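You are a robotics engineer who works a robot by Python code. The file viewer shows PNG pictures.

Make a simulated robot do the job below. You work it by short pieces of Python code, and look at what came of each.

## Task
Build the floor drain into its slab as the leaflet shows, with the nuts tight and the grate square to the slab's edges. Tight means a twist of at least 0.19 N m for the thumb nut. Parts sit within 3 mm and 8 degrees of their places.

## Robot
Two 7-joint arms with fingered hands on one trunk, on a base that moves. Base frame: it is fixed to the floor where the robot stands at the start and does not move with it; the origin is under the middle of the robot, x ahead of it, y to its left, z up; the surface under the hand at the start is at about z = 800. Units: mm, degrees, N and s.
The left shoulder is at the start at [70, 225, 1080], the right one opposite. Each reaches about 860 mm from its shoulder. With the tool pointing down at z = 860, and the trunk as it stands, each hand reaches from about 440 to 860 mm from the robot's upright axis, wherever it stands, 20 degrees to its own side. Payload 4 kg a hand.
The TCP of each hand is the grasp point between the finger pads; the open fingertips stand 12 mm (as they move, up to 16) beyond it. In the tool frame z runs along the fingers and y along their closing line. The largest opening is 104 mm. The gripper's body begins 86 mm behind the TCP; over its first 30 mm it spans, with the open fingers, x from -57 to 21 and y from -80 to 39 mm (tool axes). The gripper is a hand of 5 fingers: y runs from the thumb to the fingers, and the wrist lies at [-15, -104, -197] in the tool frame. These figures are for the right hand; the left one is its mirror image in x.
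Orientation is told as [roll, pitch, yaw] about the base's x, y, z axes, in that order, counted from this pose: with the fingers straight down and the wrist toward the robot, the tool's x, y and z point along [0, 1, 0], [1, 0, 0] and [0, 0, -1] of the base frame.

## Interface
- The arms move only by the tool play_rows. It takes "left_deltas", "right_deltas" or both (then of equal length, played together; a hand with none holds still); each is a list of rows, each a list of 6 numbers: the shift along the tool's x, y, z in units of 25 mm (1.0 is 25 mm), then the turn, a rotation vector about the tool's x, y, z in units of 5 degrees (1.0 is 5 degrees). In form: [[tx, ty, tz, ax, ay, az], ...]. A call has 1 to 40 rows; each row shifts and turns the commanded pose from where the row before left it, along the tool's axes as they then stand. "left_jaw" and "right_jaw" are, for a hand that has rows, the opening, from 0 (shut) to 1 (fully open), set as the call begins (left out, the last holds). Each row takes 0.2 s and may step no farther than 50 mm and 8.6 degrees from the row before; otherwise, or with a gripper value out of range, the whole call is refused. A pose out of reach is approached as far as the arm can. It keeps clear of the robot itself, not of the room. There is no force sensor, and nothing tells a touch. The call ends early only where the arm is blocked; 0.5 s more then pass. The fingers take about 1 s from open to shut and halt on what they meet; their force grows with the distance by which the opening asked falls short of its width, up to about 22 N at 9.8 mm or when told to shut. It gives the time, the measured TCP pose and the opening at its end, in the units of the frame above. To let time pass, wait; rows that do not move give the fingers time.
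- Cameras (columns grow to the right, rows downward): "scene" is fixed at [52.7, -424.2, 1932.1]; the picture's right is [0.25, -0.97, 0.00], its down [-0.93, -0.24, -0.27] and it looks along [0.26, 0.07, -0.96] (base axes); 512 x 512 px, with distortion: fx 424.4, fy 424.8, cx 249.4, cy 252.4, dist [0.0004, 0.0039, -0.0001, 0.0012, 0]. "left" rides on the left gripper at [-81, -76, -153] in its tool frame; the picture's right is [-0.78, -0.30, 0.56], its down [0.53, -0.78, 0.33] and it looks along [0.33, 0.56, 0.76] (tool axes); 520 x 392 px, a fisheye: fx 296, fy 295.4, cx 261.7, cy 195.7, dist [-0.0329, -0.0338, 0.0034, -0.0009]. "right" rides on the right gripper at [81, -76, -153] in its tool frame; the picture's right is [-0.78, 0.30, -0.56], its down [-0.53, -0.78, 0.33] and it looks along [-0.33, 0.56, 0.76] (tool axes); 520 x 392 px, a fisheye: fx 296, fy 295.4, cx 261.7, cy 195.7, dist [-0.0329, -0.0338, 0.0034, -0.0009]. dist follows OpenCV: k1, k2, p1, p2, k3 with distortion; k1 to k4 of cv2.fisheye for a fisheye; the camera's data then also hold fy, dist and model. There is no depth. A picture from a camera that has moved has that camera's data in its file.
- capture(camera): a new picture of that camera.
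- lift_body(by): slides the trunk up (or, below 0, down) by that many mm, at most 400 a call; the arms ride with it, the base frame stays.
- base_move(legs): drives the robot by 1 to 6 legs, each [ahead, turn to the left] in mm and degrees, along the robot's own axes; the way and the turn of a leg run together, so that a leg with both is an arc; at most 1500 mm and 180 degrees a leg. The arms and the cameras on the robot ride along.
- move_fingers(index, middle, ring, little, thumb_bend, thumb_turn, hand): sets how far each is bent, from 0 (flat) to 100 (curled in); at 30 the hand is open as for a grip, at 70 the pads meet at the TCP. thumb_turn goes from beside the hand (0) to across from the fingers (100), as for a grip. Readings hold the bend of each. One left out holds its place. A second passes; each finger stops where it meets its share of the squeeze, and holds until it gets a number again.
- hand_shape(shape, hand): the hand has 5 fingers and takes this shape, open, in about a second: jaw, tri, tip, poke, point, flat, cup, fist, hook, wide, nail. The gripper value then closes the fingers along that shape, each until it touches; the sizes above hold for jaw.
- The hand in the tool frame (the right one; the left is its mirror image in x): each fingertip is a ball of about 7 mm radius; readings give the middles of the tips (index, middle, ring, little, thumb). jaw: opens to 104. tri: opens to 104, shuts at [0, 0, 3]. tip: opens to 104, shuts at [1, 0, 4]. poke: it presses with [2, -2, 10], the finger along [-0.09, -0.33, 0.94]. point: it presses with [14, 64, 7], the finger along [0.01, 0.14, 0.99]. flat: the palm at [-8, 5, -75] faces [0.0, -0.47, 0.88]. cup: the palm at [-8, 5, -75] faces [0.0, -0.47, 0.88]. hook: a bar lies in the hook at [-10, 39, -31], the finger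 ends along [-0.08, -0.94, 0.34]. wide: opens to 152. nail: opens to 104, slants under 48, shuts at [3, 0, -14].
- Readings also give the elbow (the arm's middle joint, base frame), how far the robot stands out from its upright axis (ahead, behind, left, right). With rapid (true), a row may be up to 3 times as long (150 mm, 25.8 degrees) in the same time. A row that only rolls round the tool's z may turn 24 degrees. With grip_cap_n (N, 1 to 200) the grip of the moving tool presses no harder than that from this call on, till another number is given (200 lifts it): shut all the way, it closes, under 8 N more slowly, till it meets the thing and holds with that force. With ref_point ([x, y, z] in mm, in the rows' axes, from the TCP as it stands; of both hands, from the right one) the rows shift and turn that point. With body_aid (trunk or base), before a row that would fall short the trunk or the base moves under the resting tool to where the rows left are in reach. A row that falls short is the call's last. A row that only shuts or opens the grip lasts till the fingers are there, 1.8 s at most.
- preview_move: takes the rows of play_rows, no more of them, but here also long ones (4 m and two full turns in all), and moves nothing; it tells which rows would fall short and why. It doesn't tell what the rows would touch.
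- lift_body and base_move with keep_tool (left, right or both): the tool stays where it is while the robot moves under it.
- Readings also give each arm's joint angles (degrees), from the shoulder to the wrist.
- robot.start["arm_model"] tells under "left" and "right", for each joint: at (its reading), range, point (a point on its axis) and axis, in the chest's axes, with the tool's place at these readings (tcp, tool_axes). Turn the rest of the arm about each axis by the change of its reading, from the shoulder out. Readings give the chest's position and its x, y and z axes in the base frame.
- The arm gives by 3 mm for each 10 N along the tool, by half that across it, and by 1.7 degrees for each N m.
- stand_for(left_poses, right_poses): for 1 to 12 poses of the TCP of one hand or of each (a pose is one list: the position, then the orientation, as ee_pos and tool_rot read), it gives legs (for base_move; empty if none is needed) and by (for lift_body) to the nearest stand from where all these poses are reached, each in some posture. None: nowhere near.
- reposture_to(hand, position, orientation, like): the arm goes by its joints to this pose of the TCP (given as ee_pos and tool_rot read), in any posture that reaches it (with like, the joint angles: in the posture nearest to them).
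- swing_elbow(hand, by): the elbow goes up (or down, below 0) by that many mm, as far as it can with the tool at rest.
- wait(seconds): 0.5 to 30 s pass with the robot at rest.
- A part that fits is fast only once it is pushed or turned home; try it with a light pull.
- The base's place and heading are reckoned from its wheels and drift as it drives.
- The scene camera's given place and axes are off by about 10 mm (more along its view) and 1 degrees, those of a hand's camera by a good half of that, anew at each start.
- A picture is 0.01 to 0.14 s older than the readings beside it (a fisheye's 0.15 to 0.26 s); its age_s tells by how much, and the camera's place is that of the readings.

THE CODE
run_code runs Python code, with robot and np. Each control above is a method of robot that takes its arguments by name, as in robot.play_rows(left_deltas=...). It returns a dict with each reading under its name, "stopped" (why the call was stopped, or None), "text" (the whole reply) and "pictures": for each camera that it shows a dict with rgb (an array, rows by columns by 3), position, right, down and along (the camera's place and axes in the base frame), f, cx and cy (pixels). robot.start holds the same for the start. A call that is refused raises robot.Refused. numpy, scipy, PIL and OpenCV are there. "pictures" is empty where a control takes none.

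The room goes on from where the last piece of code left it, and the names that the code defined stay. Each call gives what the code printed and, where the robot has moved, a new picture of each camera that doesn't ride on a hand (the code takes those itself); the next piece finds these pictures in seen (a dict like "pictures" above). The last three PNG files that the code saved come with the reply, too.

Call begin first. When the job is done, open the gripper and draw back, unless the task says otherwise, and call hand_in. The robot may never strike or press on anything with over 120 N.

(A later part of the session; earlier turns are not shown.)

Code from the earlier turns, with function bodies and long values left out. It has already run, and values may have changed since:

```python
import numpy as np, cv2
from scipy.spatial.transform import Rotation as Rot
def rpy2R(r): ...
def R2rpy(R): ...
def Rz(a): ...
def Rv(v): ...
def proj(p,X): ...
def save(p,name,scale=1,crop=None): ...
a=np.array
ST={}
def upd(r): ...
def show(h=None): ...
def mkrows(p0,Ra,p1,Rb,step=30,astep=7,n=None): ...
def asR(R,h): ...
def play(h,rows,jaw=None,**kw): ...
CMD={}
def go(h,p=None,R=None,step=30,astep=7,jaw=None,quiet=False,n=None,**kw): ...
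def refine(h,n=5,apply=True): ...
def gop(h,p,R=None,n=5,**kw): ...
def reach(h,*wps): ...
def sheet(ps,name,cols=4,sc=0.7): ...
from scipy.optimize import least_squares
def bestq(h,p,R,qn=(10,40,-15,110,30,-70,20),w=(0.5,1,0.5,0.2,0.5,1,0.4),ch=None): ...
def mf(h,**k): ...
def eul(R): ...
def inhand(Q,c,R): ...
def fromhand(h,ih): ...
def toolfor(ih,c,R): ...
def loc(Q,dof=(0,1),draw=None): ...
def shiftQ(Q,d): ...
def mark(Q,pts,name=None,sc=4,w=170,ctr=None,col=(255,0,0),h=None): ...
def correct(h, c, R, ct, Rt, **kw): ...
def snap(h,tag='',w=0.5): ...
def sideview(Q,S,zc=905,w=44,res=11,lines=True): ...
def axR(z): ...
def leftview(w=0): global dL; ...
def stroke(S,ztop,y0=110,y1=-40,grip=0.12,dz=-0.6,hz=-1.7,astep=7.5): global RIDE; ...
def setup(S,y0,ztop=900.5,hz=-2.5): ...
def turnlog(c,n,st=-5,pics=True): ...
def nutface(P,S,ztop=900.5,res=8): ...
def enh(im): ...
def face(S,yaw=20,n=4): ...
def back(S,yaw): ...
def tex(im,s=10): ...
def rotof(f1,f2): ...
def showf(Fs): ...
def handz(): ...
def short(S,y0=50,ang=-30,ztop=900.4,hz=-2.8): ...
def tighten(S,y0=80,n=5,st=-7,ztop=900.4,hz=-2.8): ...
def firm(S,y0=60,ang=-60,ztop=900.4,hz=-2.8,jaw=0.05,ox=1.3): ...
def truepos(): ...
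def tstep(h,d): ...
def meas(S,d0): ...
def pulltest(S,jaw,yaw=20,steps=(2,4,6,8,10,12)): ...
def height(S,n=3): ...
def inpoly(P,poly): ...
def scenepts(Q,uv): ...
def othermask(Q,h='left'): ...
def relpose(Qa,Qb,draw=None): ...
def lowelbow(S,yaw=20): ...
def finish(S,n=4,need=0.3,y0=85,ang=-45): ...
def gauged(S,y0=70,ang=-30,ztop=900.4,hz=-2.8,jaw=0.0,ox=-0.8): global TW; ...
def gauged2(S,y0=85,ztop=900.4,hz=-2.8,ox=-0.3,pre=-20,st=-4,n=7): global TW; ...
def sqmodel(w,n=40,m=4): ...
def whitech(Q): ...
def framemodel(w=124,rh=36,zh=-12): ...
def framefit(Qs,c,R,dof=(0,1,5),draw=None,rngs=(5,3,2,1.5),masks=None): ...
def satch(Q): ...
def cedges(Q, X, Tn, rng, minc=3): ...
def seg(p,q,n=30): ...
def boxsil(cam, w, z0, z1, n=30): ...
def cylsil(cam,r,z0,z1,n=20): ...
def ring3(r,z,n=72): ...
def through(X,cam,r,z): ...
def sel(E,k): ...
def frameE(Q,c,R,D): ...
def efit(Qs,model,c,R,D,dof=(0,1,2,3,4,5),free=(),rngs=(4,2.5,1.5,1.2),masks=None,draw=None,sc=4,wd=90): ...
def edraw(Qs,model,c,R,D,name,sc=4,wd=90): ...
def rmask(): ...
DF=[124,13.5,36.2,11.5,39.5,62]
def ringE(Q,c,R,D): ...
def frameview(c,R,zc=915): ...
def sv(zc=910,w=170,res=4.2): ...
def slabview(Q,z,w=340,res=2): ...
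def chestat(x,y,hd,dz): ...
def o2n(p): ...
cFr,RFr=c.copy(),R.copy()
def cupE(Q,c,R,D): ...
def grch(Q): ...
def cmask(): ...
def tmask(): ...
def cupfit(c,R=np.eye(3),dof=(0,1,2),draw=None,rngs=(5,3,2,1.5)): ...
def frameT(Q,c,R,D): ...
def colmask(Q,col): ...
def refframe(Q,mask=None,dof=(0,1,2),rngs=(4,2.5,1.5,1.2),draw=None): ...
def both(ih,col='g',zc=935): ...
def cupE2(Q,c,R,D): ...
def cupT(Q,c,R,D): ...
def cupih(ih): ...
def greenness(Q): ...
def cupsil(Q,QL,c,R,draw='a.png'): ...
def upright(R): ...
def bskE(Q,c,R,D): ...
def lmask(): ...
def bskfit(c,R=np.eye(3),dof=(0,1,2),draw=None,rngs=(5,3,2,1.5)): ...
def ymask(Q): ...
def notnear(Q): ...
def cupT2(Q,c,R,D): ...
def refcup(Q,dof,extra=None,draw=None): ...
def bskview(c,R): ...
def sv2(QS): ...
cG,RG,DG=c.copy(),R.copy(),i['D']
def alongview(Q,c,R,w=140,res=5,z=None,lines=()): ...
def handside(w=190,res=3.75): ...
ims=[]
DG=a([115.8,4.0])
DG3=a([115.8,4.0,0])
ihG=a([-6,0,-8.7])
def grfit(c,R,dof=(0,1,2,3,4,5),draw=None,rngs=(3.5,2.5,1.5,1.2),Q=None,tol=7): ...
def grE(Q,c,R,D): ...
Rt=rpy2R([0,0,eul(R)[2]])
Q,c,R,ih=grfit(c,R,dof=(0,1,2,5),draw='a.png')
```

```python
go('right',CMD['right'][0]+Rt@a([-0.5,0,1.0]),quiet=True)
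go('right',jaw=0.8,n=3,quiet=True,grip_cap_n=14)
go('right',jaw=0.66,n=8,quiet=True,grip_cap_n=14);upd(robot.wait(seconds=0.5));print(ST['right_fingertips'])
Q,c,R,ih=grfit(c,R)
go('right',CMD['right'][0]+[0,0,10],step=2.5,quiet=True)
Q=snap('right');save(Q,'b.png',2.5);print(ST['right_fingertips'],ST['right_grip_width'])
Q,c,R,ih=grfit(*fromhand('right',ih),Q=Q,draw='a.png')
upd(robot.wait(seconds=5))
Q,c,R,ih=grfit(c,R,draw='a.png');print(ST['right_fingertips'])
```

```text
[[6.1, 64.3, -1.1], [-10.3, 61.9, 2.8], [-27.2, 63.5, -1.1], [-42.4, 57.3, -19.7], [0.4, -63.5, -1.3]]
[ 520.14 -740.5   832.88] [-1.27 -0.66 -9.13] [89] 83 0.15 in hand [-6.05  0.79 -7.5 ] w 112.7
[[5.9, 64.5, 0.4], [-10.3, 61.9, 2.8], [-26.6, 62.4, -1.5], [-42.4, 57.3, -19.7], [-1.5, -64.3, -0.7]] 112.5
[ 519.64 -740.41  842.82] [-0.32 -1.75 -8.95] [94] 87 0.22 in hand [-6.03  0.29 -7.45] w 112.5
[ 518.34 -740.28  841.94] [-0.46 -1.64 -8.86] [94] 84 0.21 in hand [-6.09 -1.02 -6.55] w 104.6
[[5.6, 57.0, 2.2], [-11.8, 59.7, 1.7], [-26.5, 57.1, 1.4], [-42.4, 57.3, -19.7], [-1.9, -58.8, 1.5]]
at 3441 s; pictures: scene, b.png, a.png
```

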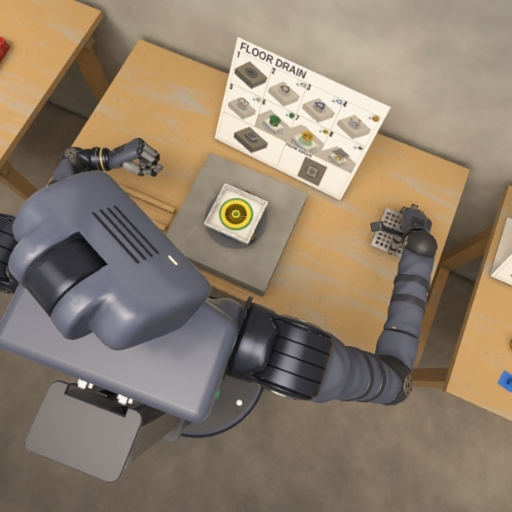

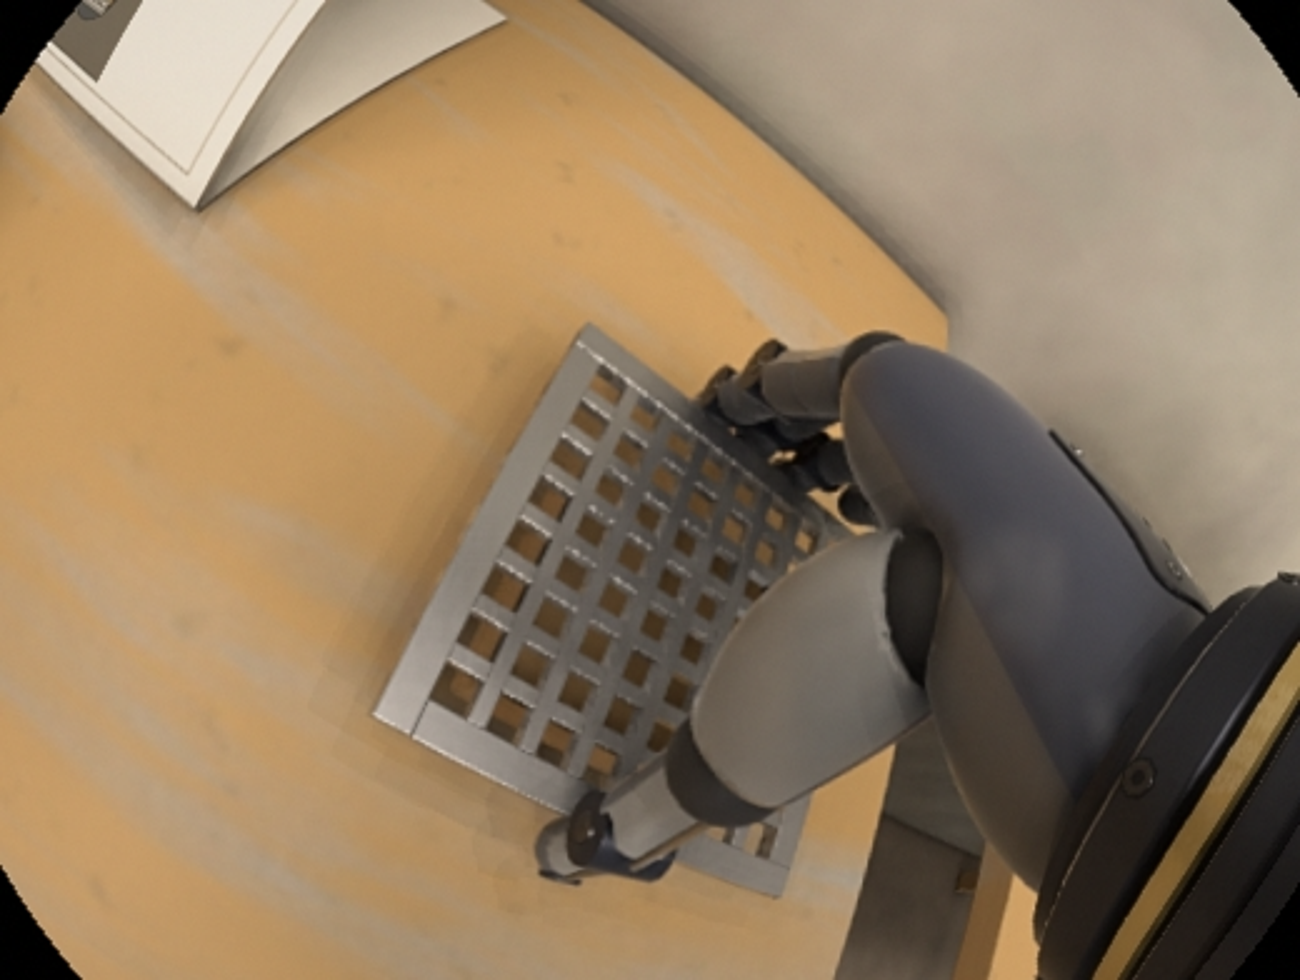

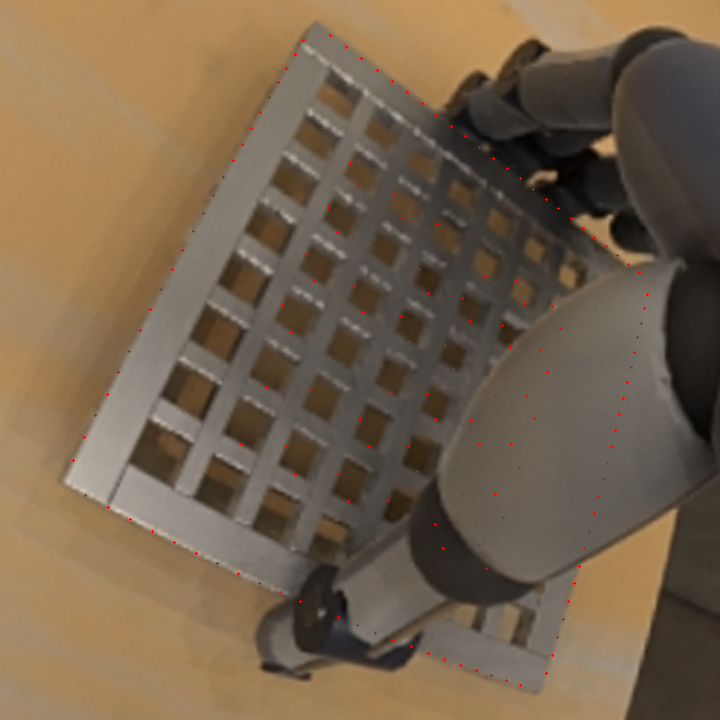

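```python
for k in range(3):
    upd(robot.wait(seconds=2));Q,c,R,ih=grfit(c,R,draw='a.png');print(ST['right_fingertips'])
save(Q,'b.png',2.5)
```

```text
[ 517.07 -738.81  840.51] [  2.33  -0.05 -10.05] [42] 36 0.07 in hand [-4.84 -2.49 -5.13] w 89.8
Traceback (most recent call last):
  File "code185", line 2, in <module>
    upd(robot.wait(seconds=2));Q,c,R,ih=grfit(c,R,draw='a.png');print(ST['right_fingertips'])
                                        ~~~~~^^^^^^^^^^^^^^^^^^
  File "code182", line 6, in grfit
    assert np.linalg.norm(c-c0)<tol and i['inl']>45,'bad fit'
           ^^^^^^^^^^^^^^^^^^^^^^^^^^^^^^^^^^^^^^^^
AssertionError: bad fit
at 3443 s; pictures: scene, a.png
```

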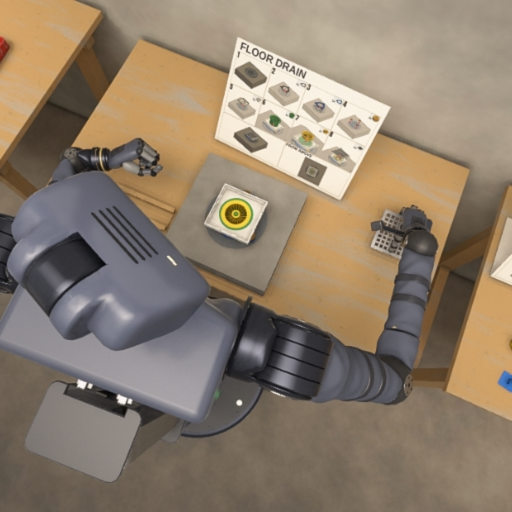

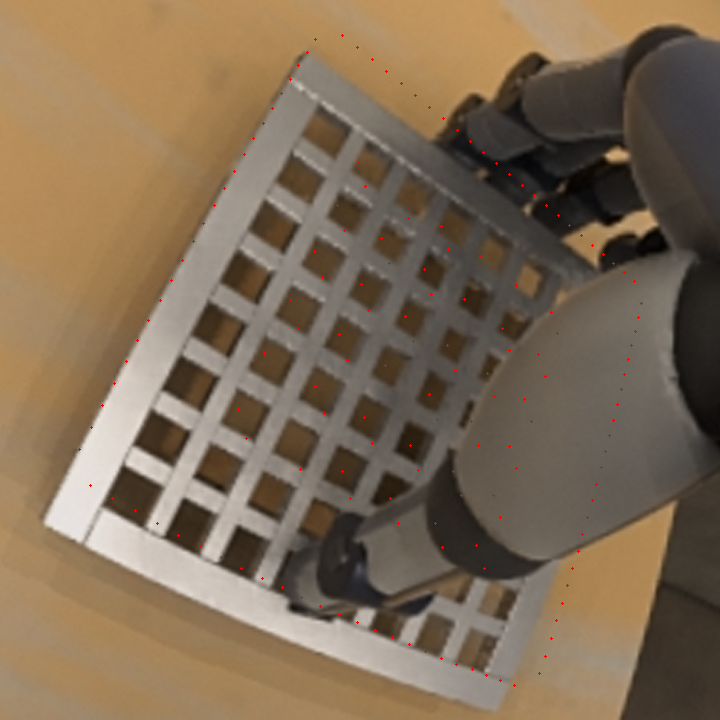

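```python
print(ST['right_fingertips'],ST['right_grip_width']);Q=snap('right');save(Q,'b.png',2.5)
cs=a([[-58,58,0],[58,58,0],[-58,-58,0]])
u=proj(Q,c+grE(Q,c,R,DG3)[0]@R.T);m=(u.max(0)+u.min(0))/2;hw=(u.max(0)-u.min(0)).max()/2+12;s=720/(2*hw)
px=(a([[44,520],[307,52],[500,712]])-360)/s+m
def f(v): return np.r_[(proj(Q,v[:3]+cs@(Rv(v[3:])@Rz(-9)).T)-px).ravel(),0.01*v[3:]]
sol=least_squares(f,np.r_[507,-738,838,0,-4,0]);print(sol.x)
c1,R1,i=efit([Q],grE,sol.x[:3],Rv(sol.x[3:])@Rz(-9),DG3,rngs=(3,2,1.5,1.2),masks=[cmask()],draw='a.png');print(c1,eul(R1),i,inhand(Q,c1,R1)[0])
```

```text
[[5.7, 53.0, 3.3], [-10.8, 52.6, 4.0], [-27.1, 56.9, 0.3], [-42.8, 47.6, -13.9], [-1.1, -54.3, 3.4]] 89.8
[ 510.76 -741.46  834.62   -3.95   -9.78    0.21]
[ 508.34 -736.87  839.32] [ 5.18 -6.37 -8.94] {'D': array([115.8,   4. ,   0. ]), 'n': [64], 'inl': 60, 'mad': 0.11} [ -4.22 -11.41  -3.93]
at 3444 s; pictures: scene, b.png, a.png
```

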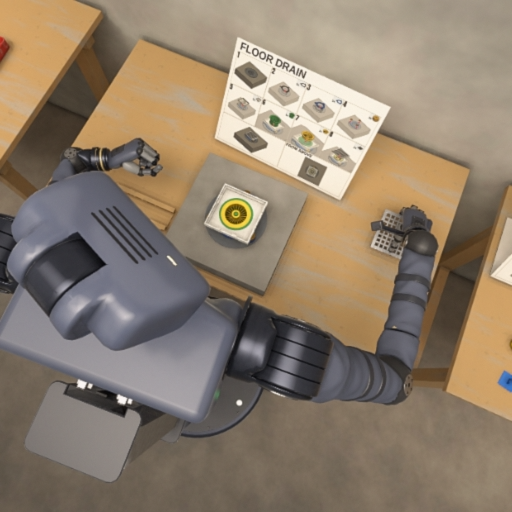

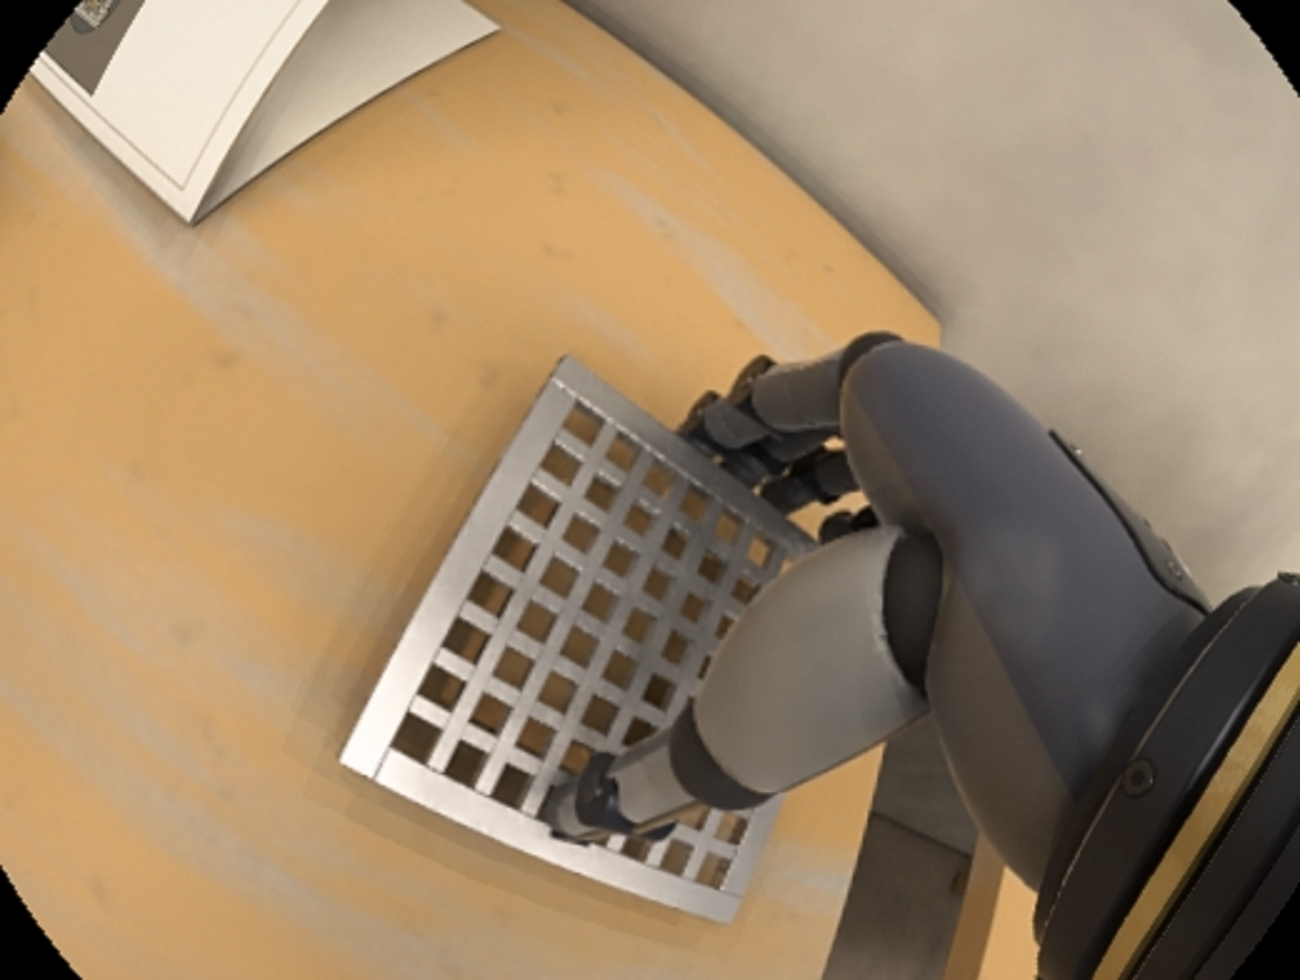

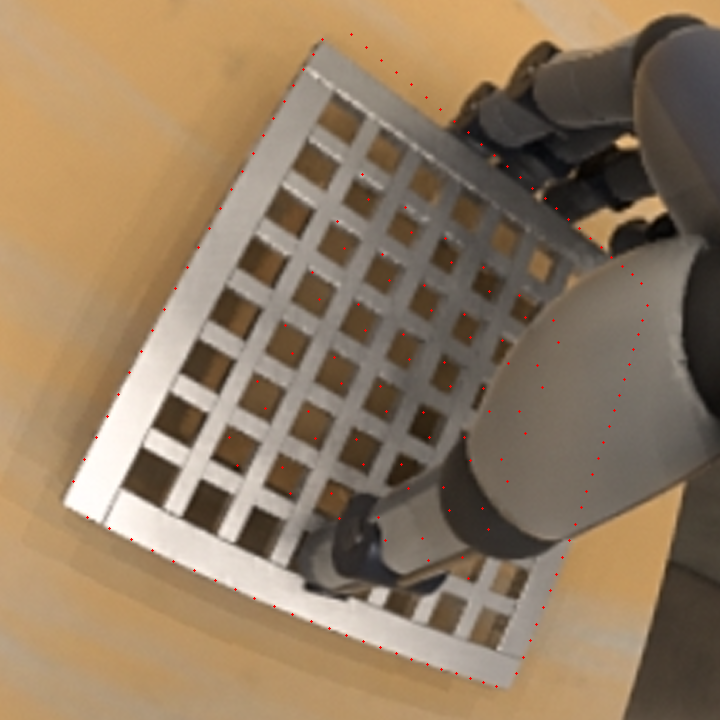

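```python
mf('right',index=22,middle=22,ring=20,little=5)
ims=[mark(snap('right'),[cG],None,2.4,300)]
for k in range(3):
    go('right',CMD['right'][0]+[0,0,5],step=1.5,quiet=True);ims.append(mark(snap('right'),[cG],None,2.4,300))
go('right',CMD['right'][0]+[0,0,20],step=5,quiet=True)
upd(robot.hand_shape(shape='wide',hand='right'));refine('right',4)
Q=snap('right');sheet(ims,'b.png',2,1);save(alongview(Q,cG,RG,w=180,res=5,lines=(58,)),'a.png');show('right')
```

```text
fingers 109.9 [22.0, 24.0, 20.0, 30.0, 26.0, 98.0] [[7.3, 68.9, -2.7], [-11.1, 68.5, 2.2], [-28.8, 74.0, -5.0], [-47.7, 56.8, -19.1], [-2.0, -55.3, 1.3]]
Traceback (most recent call last):
  File "code187", line 2, in <module>
    ims=[mark(snap('right'),[cG],None,2.4,300)]
         ~~~~^^^^^^^^^^^^^^^^^^^^^^^^^^^^^^^^^
  File "code34", line 12, in mark
    m=((u.mean(0) if ctr is None else proj(Q,ctr))*sc).astype(int);W=int(w*sc/2);H=int((h or w)*sc/2);im=np.pad(im,((H,H),(W,W),(0,0)));m=np.clip(m,0,[519*sc,391*sc]);im=im[m[1]:m[1]+2*H,m[0]:m[0]+2*W]
                                                                                                                                                                          ~~^^^^^^^^^^^^^^^^^^^^^^^^^^^^^
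TypeError: slice indices must be integers or None or have an __index__ method
at 3446 s; pictures: scene
```

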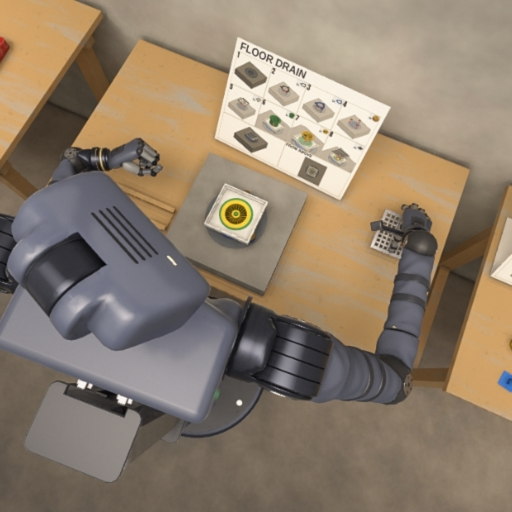

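```python
ims=[mark(snap('right'),[cG],None,2,300)]
for k in range(3):
    go('right',CMD['right'][0]+[0,0,5],step=1.5,quiet=True);ims.append(mark(snap('right'),[cG],None,2,300))
go('right',CMD['right'][0]+[0,0,20],step=5,quiet=True)
upd(robot.hand_shape(shape='wide',hand='right'));refine('right',4)
Q=snap('right');sheet(ims,'b.png',2,1);save(alongview(Q,cG,RG,w=180,res=5,lines=(58,)),'a.png');show('right')
```

```text
right [521.4, -733.5, 870.3] [0.0, 0.2, -8.6] w 151.1 J [3.7, 43.8, -4.5, 89.2, 38.8, -53.4, 8.5] elb [106.6, -711.1, 1082.6] t 3456.7
at 3457 s; pictures: scene, b.png, a.png
```

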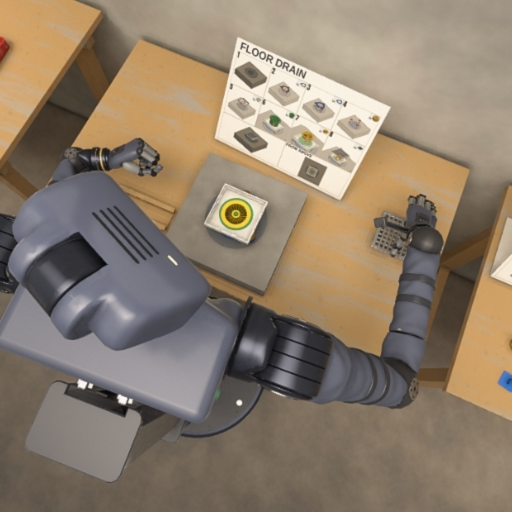

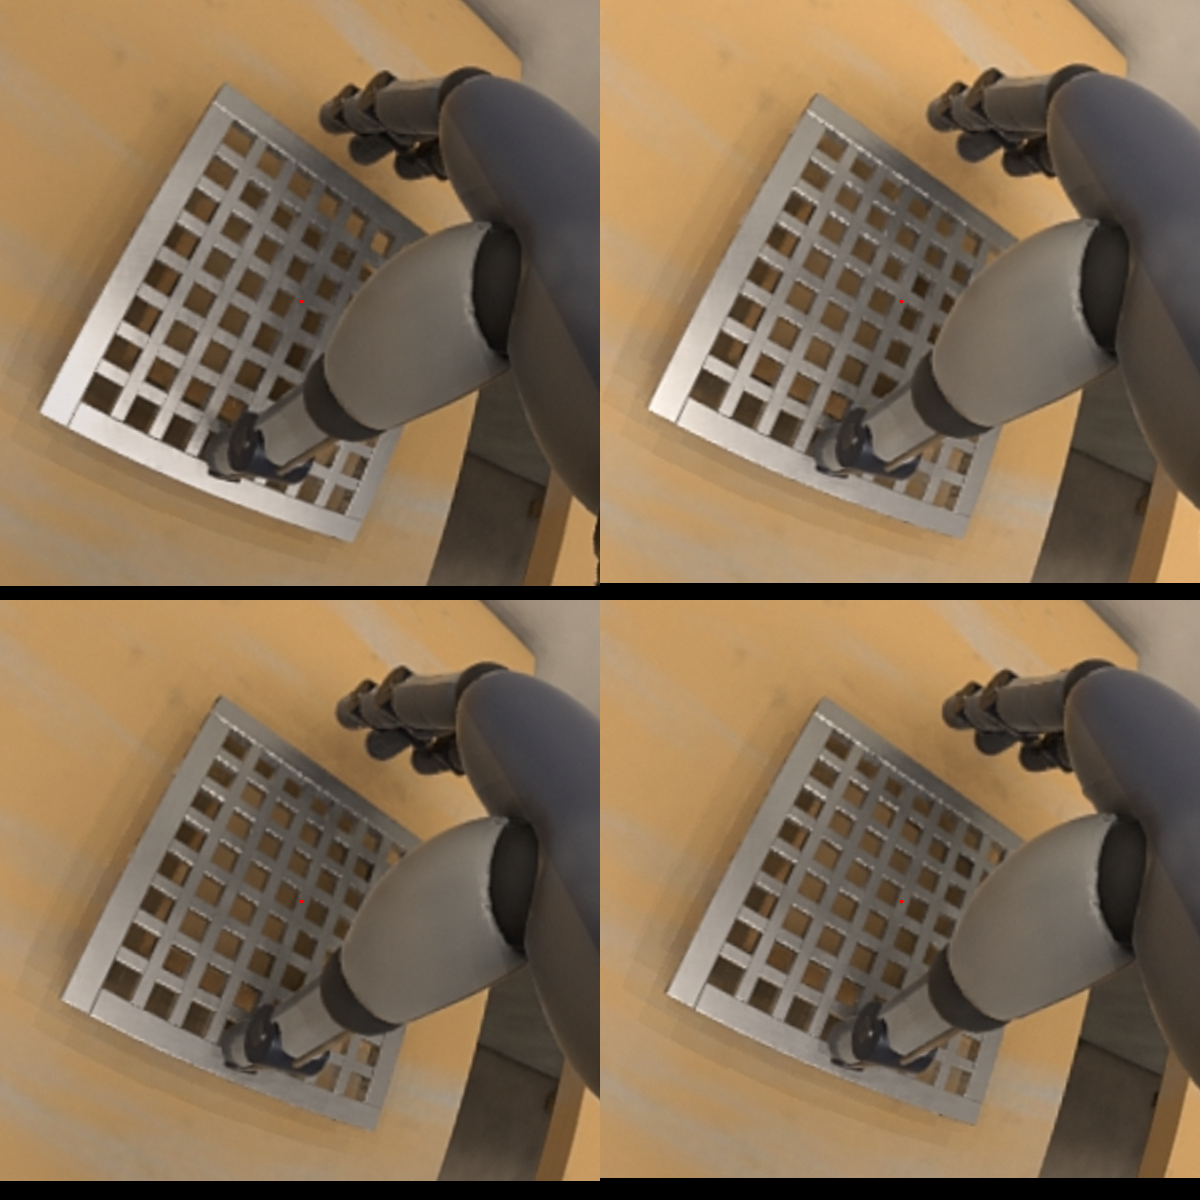

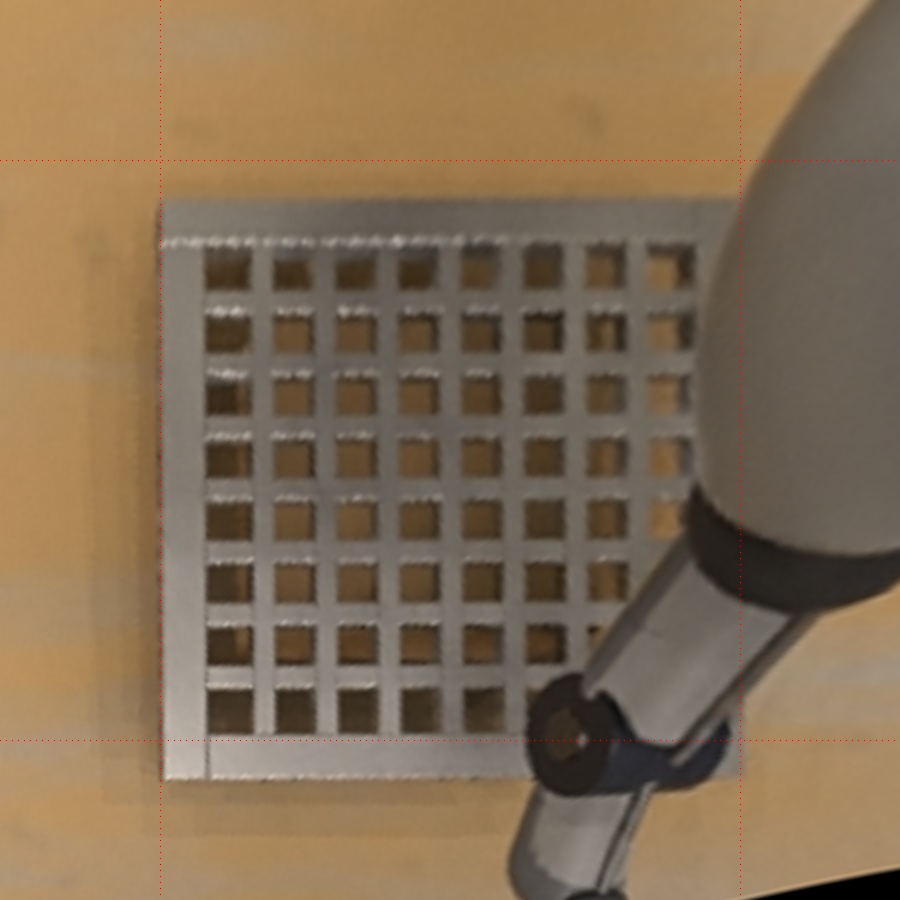

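```python
Q,c,R,ih=grfit(cG+RG@[-7.8,-0.3,0],RG,dof=(0,1,2,5),Q=Q);cG2=c.copy()
Rt=rpy2R([0,0,eul(R)[2]]);ihG=a([-6,1.0,-11.5])
go('right',c-Rt@ihG+[0,0,14],Rt,step=6,jaw=0.92,quiet=True,grip_cap_n=200);refine('right',4)
Q,c,R,ih=grfit(c,R,dof=(0,1,2,5))
go('right',CMD['right'][0]+Rt@(ih[0]-ihG),step=3,quiet=True)
Q,c,R,ih=grfit(c,R,dof=(0,1,2,5));show('right')
go('right',jaw=0.8,n=3,quiet=True,grip_cap_n=12)
go('right',jaw=0.722,n=6,quiet=True);upd(robot.wait(seconds=1));print(ST['right_fingertips'],ST['right_bend'])
Q,c,R,ih=grfit(c,R)
go('right',CMD['right'][0]+[0,0,7],step=2,quiet=True)
Q=snap('right');save(Q,'b.png',2.5);print(ST['right_fingertips'],ST['right_grip_width'])
Q,c,R,ih=grfit(*fromhand('right',ih),Q=Q,draw='a.png')
for k in range(5):
    upd(robot.wait(seconds=3));Q,c,R,ih=grfit(c,R,draw='a.png');print(ST['right_fingertips'])
```

```text
[ 510.9  -738.89  835.92] [ 0.    0.   -8.42] [121] 115 0.22 in hand [-6.29 -8.64 34.51] w 151.1
[ 511.69 -738.48  835.19] [ 0.    0.   -8.46] [108] 94 0.24 in hand [-6.99  2.15  2.75] w 140.6
[ 512.79 -738.86  834.2 ] [ 0.    0.   -8.39] [91] 80 0.17 in hand [ -6.21   2.09 -10.5 ] w 140.6
right [509.6, -733.2, 825.2] [0.0, 0.2, -8.6] w 140.6 J [2.0, 41.2, -5.8, 84.2, 37.7, -47.1, 6.3] elb [99.9, -697.5, 1069.5] t 3463.7
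[[5.8, 66.7, -1.2], [-11.5, 63.1, 1.0], [-27.6, 63.8, -1.7], [-44.2, 57.8, -19.0], [1.0, -62.0, 0.8]] [27.0, 28.0, 27.0, 30.0, 38.0, 97.0]
[ 512.81 -738.36  833.86] [-0.64 -0.31 -8.99] [97] 91 0.19 in hand [ -5.71   2.04 -10.16] w 116.0
[[6.2, 65.1, -1.5], [-11.5, 63.1, 1.0], [-27.6, 63.8, -1.7], [-44.2, 57.8, -19.0], [0.7, -63.3, 0.3]] 115.7
[ 512.3  -738.54  839.71] [-0.39 -0.66 -8.84] [90] 89 0.16 in hand [-5.97  1.57 -9.01] w 115.7
[ 511.84 -737.92  839.4 ] [-3.63 -0.54 -8.99] [96] 92 0.13 in hand [-5.43  1.02 -8.7 ] w 113.9
[[6.2, 65.1, -1.5], [-11.0, 61.7, 0.7], [-27.6, 63.8, -1.7], [-44.2, 57.8, -19.0], [0.4, -62.3, -0.2]]
[ 512.14 -738.18  839.7 ] [-2.66 -0.81 -9.01] [97] 88 0.17 in hand [-5.63  1.36 -9.01] w 114.1
[[6.2, 65.1, -1.5], [-10.7, 62.5, 2.1], [-27.6, 63.8, -1.7], [-44.2, 57.8, -19.0], [0.5, -62.7, -0.4]]
[ 511.86 -738.29  839.41] [-3.55 -0.81 -8.72] [94] 91 0.15 in hand [-5.78  1.09 -8.71] w 112.7
[[6.0, 66.8, -1.3], [-11.0, 62.4, 1.3], [-27.6, 63.8, -1.7], [-44.2, 57.8, -19.0], [0.5, -62.7, -0.4]]
[ 512.23 -738.27  839.  ] [-3.04 -0.57 -8.71] [92] 89 0.16 in hand [-5.72  1.46 -8.3 ] w 114.1
[[6.5, 65.1, -1.8], [-9.2, 63.2, 1.4], [-27.6, 63.8, -1.7], [-44.2, 57.8, -19.0], [0.2, -62.2, -1.1]]
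[ 511.41 -738.09  838.42] [-1.79 -1.09 -8.87] [94] 89 0.16 in hand [-5.66  0.62 -7.72] w 113.6
[[5.3, 63.7, -0.5], [-10.7, 61.5, 2.2], [-26.9, 62.9, -0.6], [-44.2, 57.8, -19.0], [-0.3, -63.4, -1.1]]
at 3488 s; pictures: scene, b.png, a.png
```

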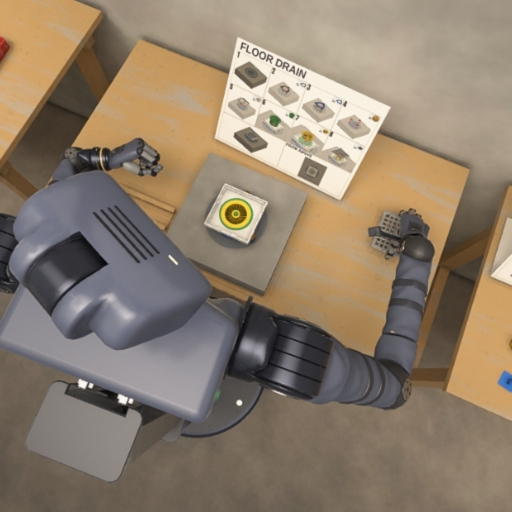

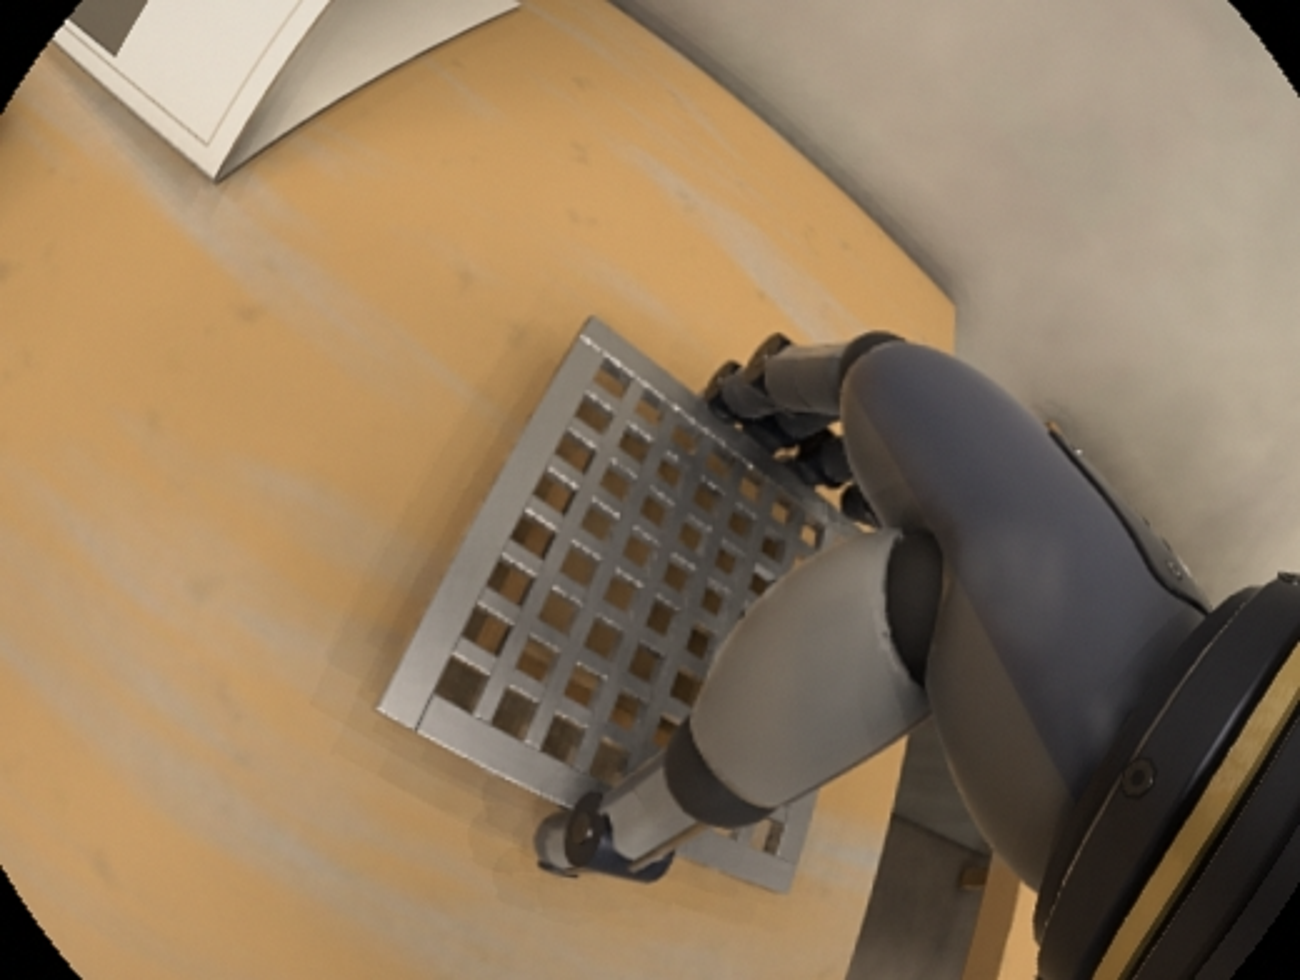

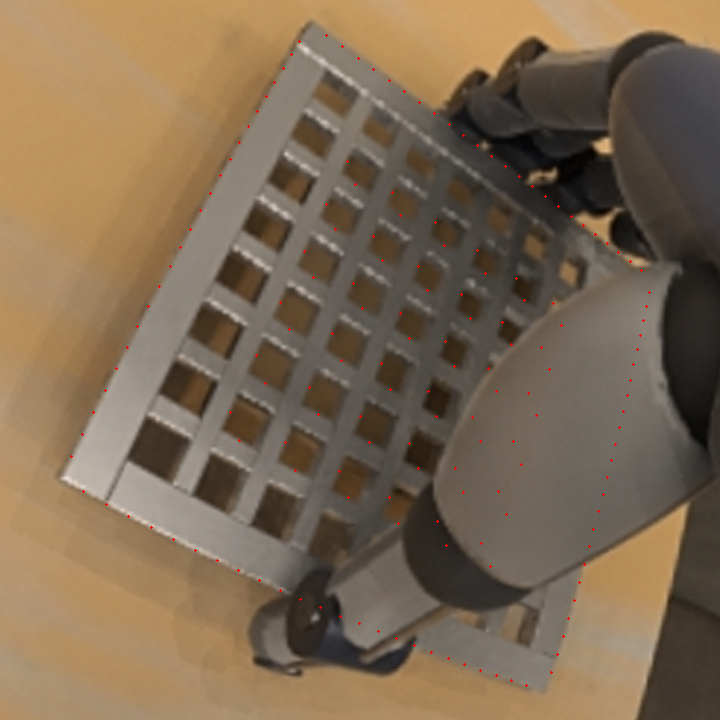

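```python
go('right',CMD['right'][0]+[0,0,-4.5],step=1.5,quiet=True)
go('right',jaw=0.8,n=3,quiet=True);go('right',jaw=0.92,n=3,quiet=True);refine('right',4)
Q,c,R,ih=grfit(c-[0,0,4],Rz(-8.8),dof=(0,1,2,5));cG2,RG2=c.copy(),R.copy()
yF=eul(RFr)[2]
print(reach('right',([505,-725,900],[0,0,-8.8]),([455,-570,948],[0,0,-9]),([cFr[0],cFr[1]+6,948],[0,0,yF]),([cFr[0],cFr[1]+6,926],[0,0,yF])))
for yw in (yF,yF+90):
    for z in (926,948):
        q,e=bestq('right',[cFr[0],cFr[1]+6,z],rpy2R([0,0,yw]));print(yw,z,q.round(),round(e,1))
QL=snap('left');QLr=refframe(QL,colmask(QL,'g'),dof=(0,2));dLf=QL['position']-QLr['position'];print(dLf)
cc,RR,i=efit([QLr],frameT,cFr,RFr,DF,dof=(0,1,2,5),masks=[colmask(QL,'g')],draw='a.png');print(cc-cFr,eul(RR),i)
```

```text
[ 512.02 -738.87  835.78] [ 0.    0.   -8.68] [88] 80 0.19 in hand [-5.5   0.75 -9.16] w 140.1
True
-9.867300097087075 926 [ 14.  11. -57. 119. -15. -99.  59.] 0.0
-9.867300097087075 948 [  16.   11.  -57.  121.  -14. -103.   58.] 0.0
80.13269990291292 926 [ 26.  26. -49. 110.  56. -73. -30.] 0.0
80.13269990291292 948 [ 29.  27. -50. 113.  58. -75. -27.] 0.0
  frame seen at [-0.72  0.   -2.2 ] [85] 76 0.21
[-0.72  0.   -2.2 ]
[-0.07  6.09  2.04] [ 0.    0.   -9.37] {'D': array([124. ,  13.5,  36.2,  11.5,  39.5,  62. ]), 'n': [95], 'inl': 92, 'mad': 0.1}
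at 3495 s; pictures: scene, a.png
```

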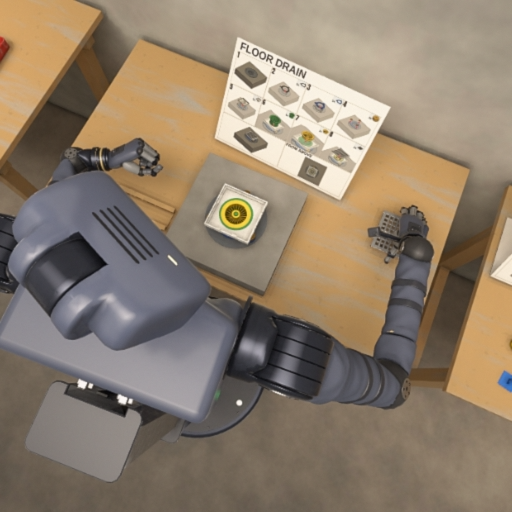

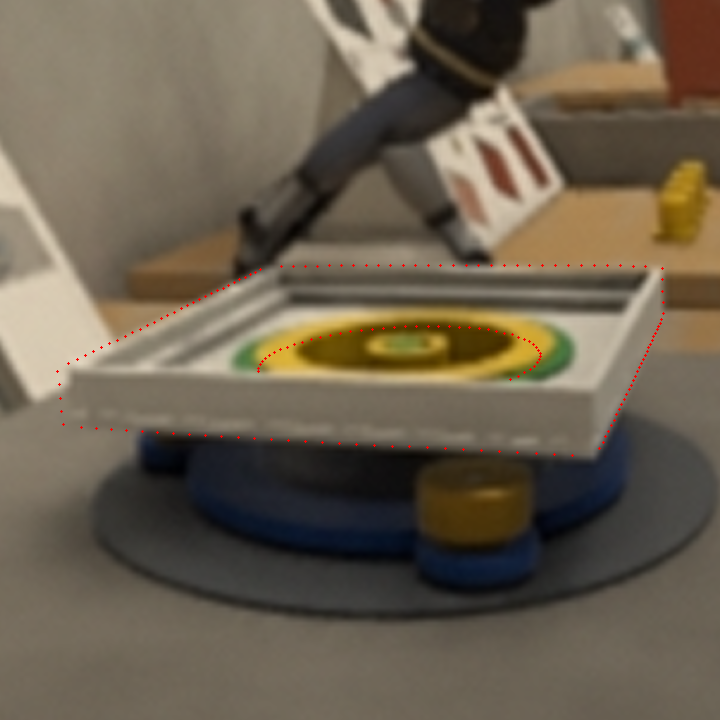

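```python
def frameN(Q,c,R,D):
    cam=R.T@(Q['position']-c);E=[]
    for j in range(4):
        Rj=Rz(90*j)
        if (Rj.T@cam)[0]>40:
            for w,z in ((62,-13.5 if (Rj.T@cam)[0]>62 else 0),(58.9,0)):
                X,Tn=seg([w,-57,z],[w,57,z],30);E.append((X@Rj.T,Tn@Rj.T))
    return np.vstack([e[0] for e in E]),np.vstack([e[1] for e in E])
def align(ih,name=None):
    Q,c,R,ih=grfit(*fromhand('right',ih))
    m=rmask().copy();sq=np.vstack([seg(Rz(90*j)@[58.5,-58.5,0],Rz(90*j)@[58.5,58.5,0],12)[0] for j in range(4)])
    cv2.fillPoly(m,[proj(Q,c+sq@R.T).round().astype(int)],1)
    d=loc(Q);print('  flange',d)
    c0=cFr+(d[0] if d[1]['inl']>25 and np.linalg.norm(d[0])<4 else 0)
    cf,Rf,i=efit([Q],frameN,c0,RFr,DF,dof=(0,1,5),masks=[m],rngs=(2,1.5,1.2,1.2))
    assert np.linalg.norm(cf-cFr)<5 and abs(eul(Rf)[2]-yF)<2 and i['inl']>30,('bad frame',cf-cFr,i)
    print('  frame',cf-cFr,eul(Rf)[2],i['n'],i['inl'],i['mad'],' grate-frame',Rf.T@(c-cf),eul(Rf.T@R))
    if name:
        pts=np.vstack([c+grE(Q,c,R,DG3)[0]@R.T,cf+frameN(Q,cf,Rf,DF)[0]@Rf.T]);mark(Q,pts,name,5,290)
    return Q,c,R,ih,cf,Rf
Rt=rpy2R([0,0,eul(RG2)[2]]);ihG=a([-6,1.0,-12.3])
go('right',CMD['right'][0]+CMD['right'][1]@(ih[0]-ihG),Rt,step=2,quiet=True)
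Q,c,R,ih=grfit(cG2,RG2,dof=(0,1,2,5))
go('right',jaw=0.8,n=3,quiet=True,grip_cap_n=12)
go('right',jaw=0.722,n=6,quiet=True);upd(robot.wait(seconds=1));print(ST['right_fingertips'])
Q,c,R,ih=grfit(c,R)
go('right',CMD['right'][0]+[0,0,8],step=2.5,quiet=True)
Q,c,R,ih=grfit(*fromhand('right',ih),draw='a.png');print(ST['right_fingertips'],ST['time_s'])
assert ih[0][2]<-8.5 and np.abs(eul(R)[:2]).max()<5 and ST['right_grip_width']>111
def path(h,wps,v=14):
    p0,Ra=CMD[h];P=a([p0]+[a(w[0],float) for w in wps]);Rs=[Ra]+[asR(w[1],h) for w in wps]
    s=np.r_[0,np.cumsum(np.linalg.norm(np.diff(P,axis=0),axis=1))];n=int(np.ceil(s[-1]/v))+3
    w=np.minimum(np.minimum(np.arange(1,n+1),np.arange(n,0,-1))/4,1);u=np.r_[0,np.cumsum(w)]/w.sum()*s[-1]
    from scipy.spatial.transform import Slerp
    RR=Slerp(s,Rot.from_matrix(Rs))(np.clip(u,0,s[-1])).as_matrix();PP=np.c_[[np.interp(u,s,P[:,k]) for k in range(3)]].T
    rows=sum([mkrows(PP[k],RR[k],PP[k+1],RR[k+1],n=1) for k in range(n)],[]);r=play(h,rows);CMD[h]=(P[-1].copy(),Rs[-1].copy())
    if r.get('stopped'): raise RuntimeError('stopped')
pH,RH=toolfor((ih[0],ih[1]),[cFr[0],cFr[1],956],RFr);print(pH,R2rpy(RH))
path('right',[([505,-720,880],CMD['right'][1]),([470,-620,940],CMD['right'][1]),([450,-500,950],RH),(pH,RH)],v=19)
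Q,c,R,ih,cf,Rf=align(ih,'a.png');show('right')
correct('right',c,R,[cf[0],cf[1],944],Rf,step=4,quiet=True)
Q,c,R,ih,cf,Rf=align(ih,'a.png')
QL=shiftQ(snap('left',w=0),dLf);save(sideview(QL,cFr,930,180,7)[300:900],'b.png');print(ST['right_fingertips'],ST['time_s'])
```

```text
[ 510.87 -740.    835.87] [ 0.    0.   -8.84] [82] 78 0.15 in hand [ -7.31   0.08 -12.38] w 140.1
[[6.1, 66.4, -2.1], [-11.0, 61.6, 1.0], [-27.2, 63.6, -2.9], [-44.0, 57.7, -20.0], [-0.6, -62.7, -0.9]]
[ 512.5  -740.18  835.19] [-0.63 -0.21 -9.08] [91] 88 0.19 in hand [ -7.24   1.72 -11.71] w 115.4
[ 512.17 -740.14  842.4 ] [-1.82 -0.82 -8.95] [91] 86 0.18 in hand [ -7.25   1.38 -10.91] w 115.5
[[6.2, 66.3, -2.3], [-11.0, 61.6, 1.0], [-27.0, 63.7, -1.9], [-44.0, 57.7, -20.0], [0.2, -62.3, 0.8]] 3503.2
[ 428.02 -290.41  945.34] [ 1.82  0.81 -9.57]
[ 428.38 -297.39  955.63] [  1.95   0.07 -10.41] [80] 72 0.22 in hand [ -6.49   1.37 -10.52] w 113.7
  flange (array([-0.07,  0.61,  0.  ]), {'n': 7, 'inl': 7, 'mad': 0.23})
  frame [ 1.33 -1.42  0.  ] -9.587585565523904 [91] 91 0.09  grate-frame [-1.57  1.95 36.33] [ 1.95  0.07 -0.82]
right [426.7, -290.2, 942.5] [1.6, 0.5, -9.5] w 113.7 J [7.7, 5.7, -49.4, 121.5, -19.5, -98.7, 49.5] elb [145.4, -501.6, 992.4] t 3510.2
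[ 427.58 -297.66  946.18] [ 1.14  1.52 -9.62] [85] 76 0.17 in hand [ -4.91  -0.95 -12.68] w 113.4
  flange (array([4.13, 1.84, 0.  ]), {'n': 13, 'inl': 12, 'mad': 0.17})
Traceback (most recent call last):
  File "code191", line 42, in <module>
    Q,c,R,ih,cf,Rf=align(ih,'a.png')
                   ~~~~~^^^^^^^^^^^^
  File "code191", line 16, in align
    assert np.linalg.norm(cf-cFr)<5 and abs(eul(Rf)[2]-yF)<2 and i['inl']>30,('bad frame',cf-cFr,i)
           ^^^^^^^^^^^^^^^^^^^^^^^^^^^^^^^^^^^^^^^^^^^^^^^^^^^^^^^^^^^^^^^^^
AssertionError: ('bad frame', array([-0.51,  0.5 ,  0.  ]), {'D': array([124. ,  13.5,  36.2,  11.5,  39.5,  62. ]), 'n': [30], 'inl': 27, 'mad': 0.26})
at 3512 s; pictures: scene, a.png
```

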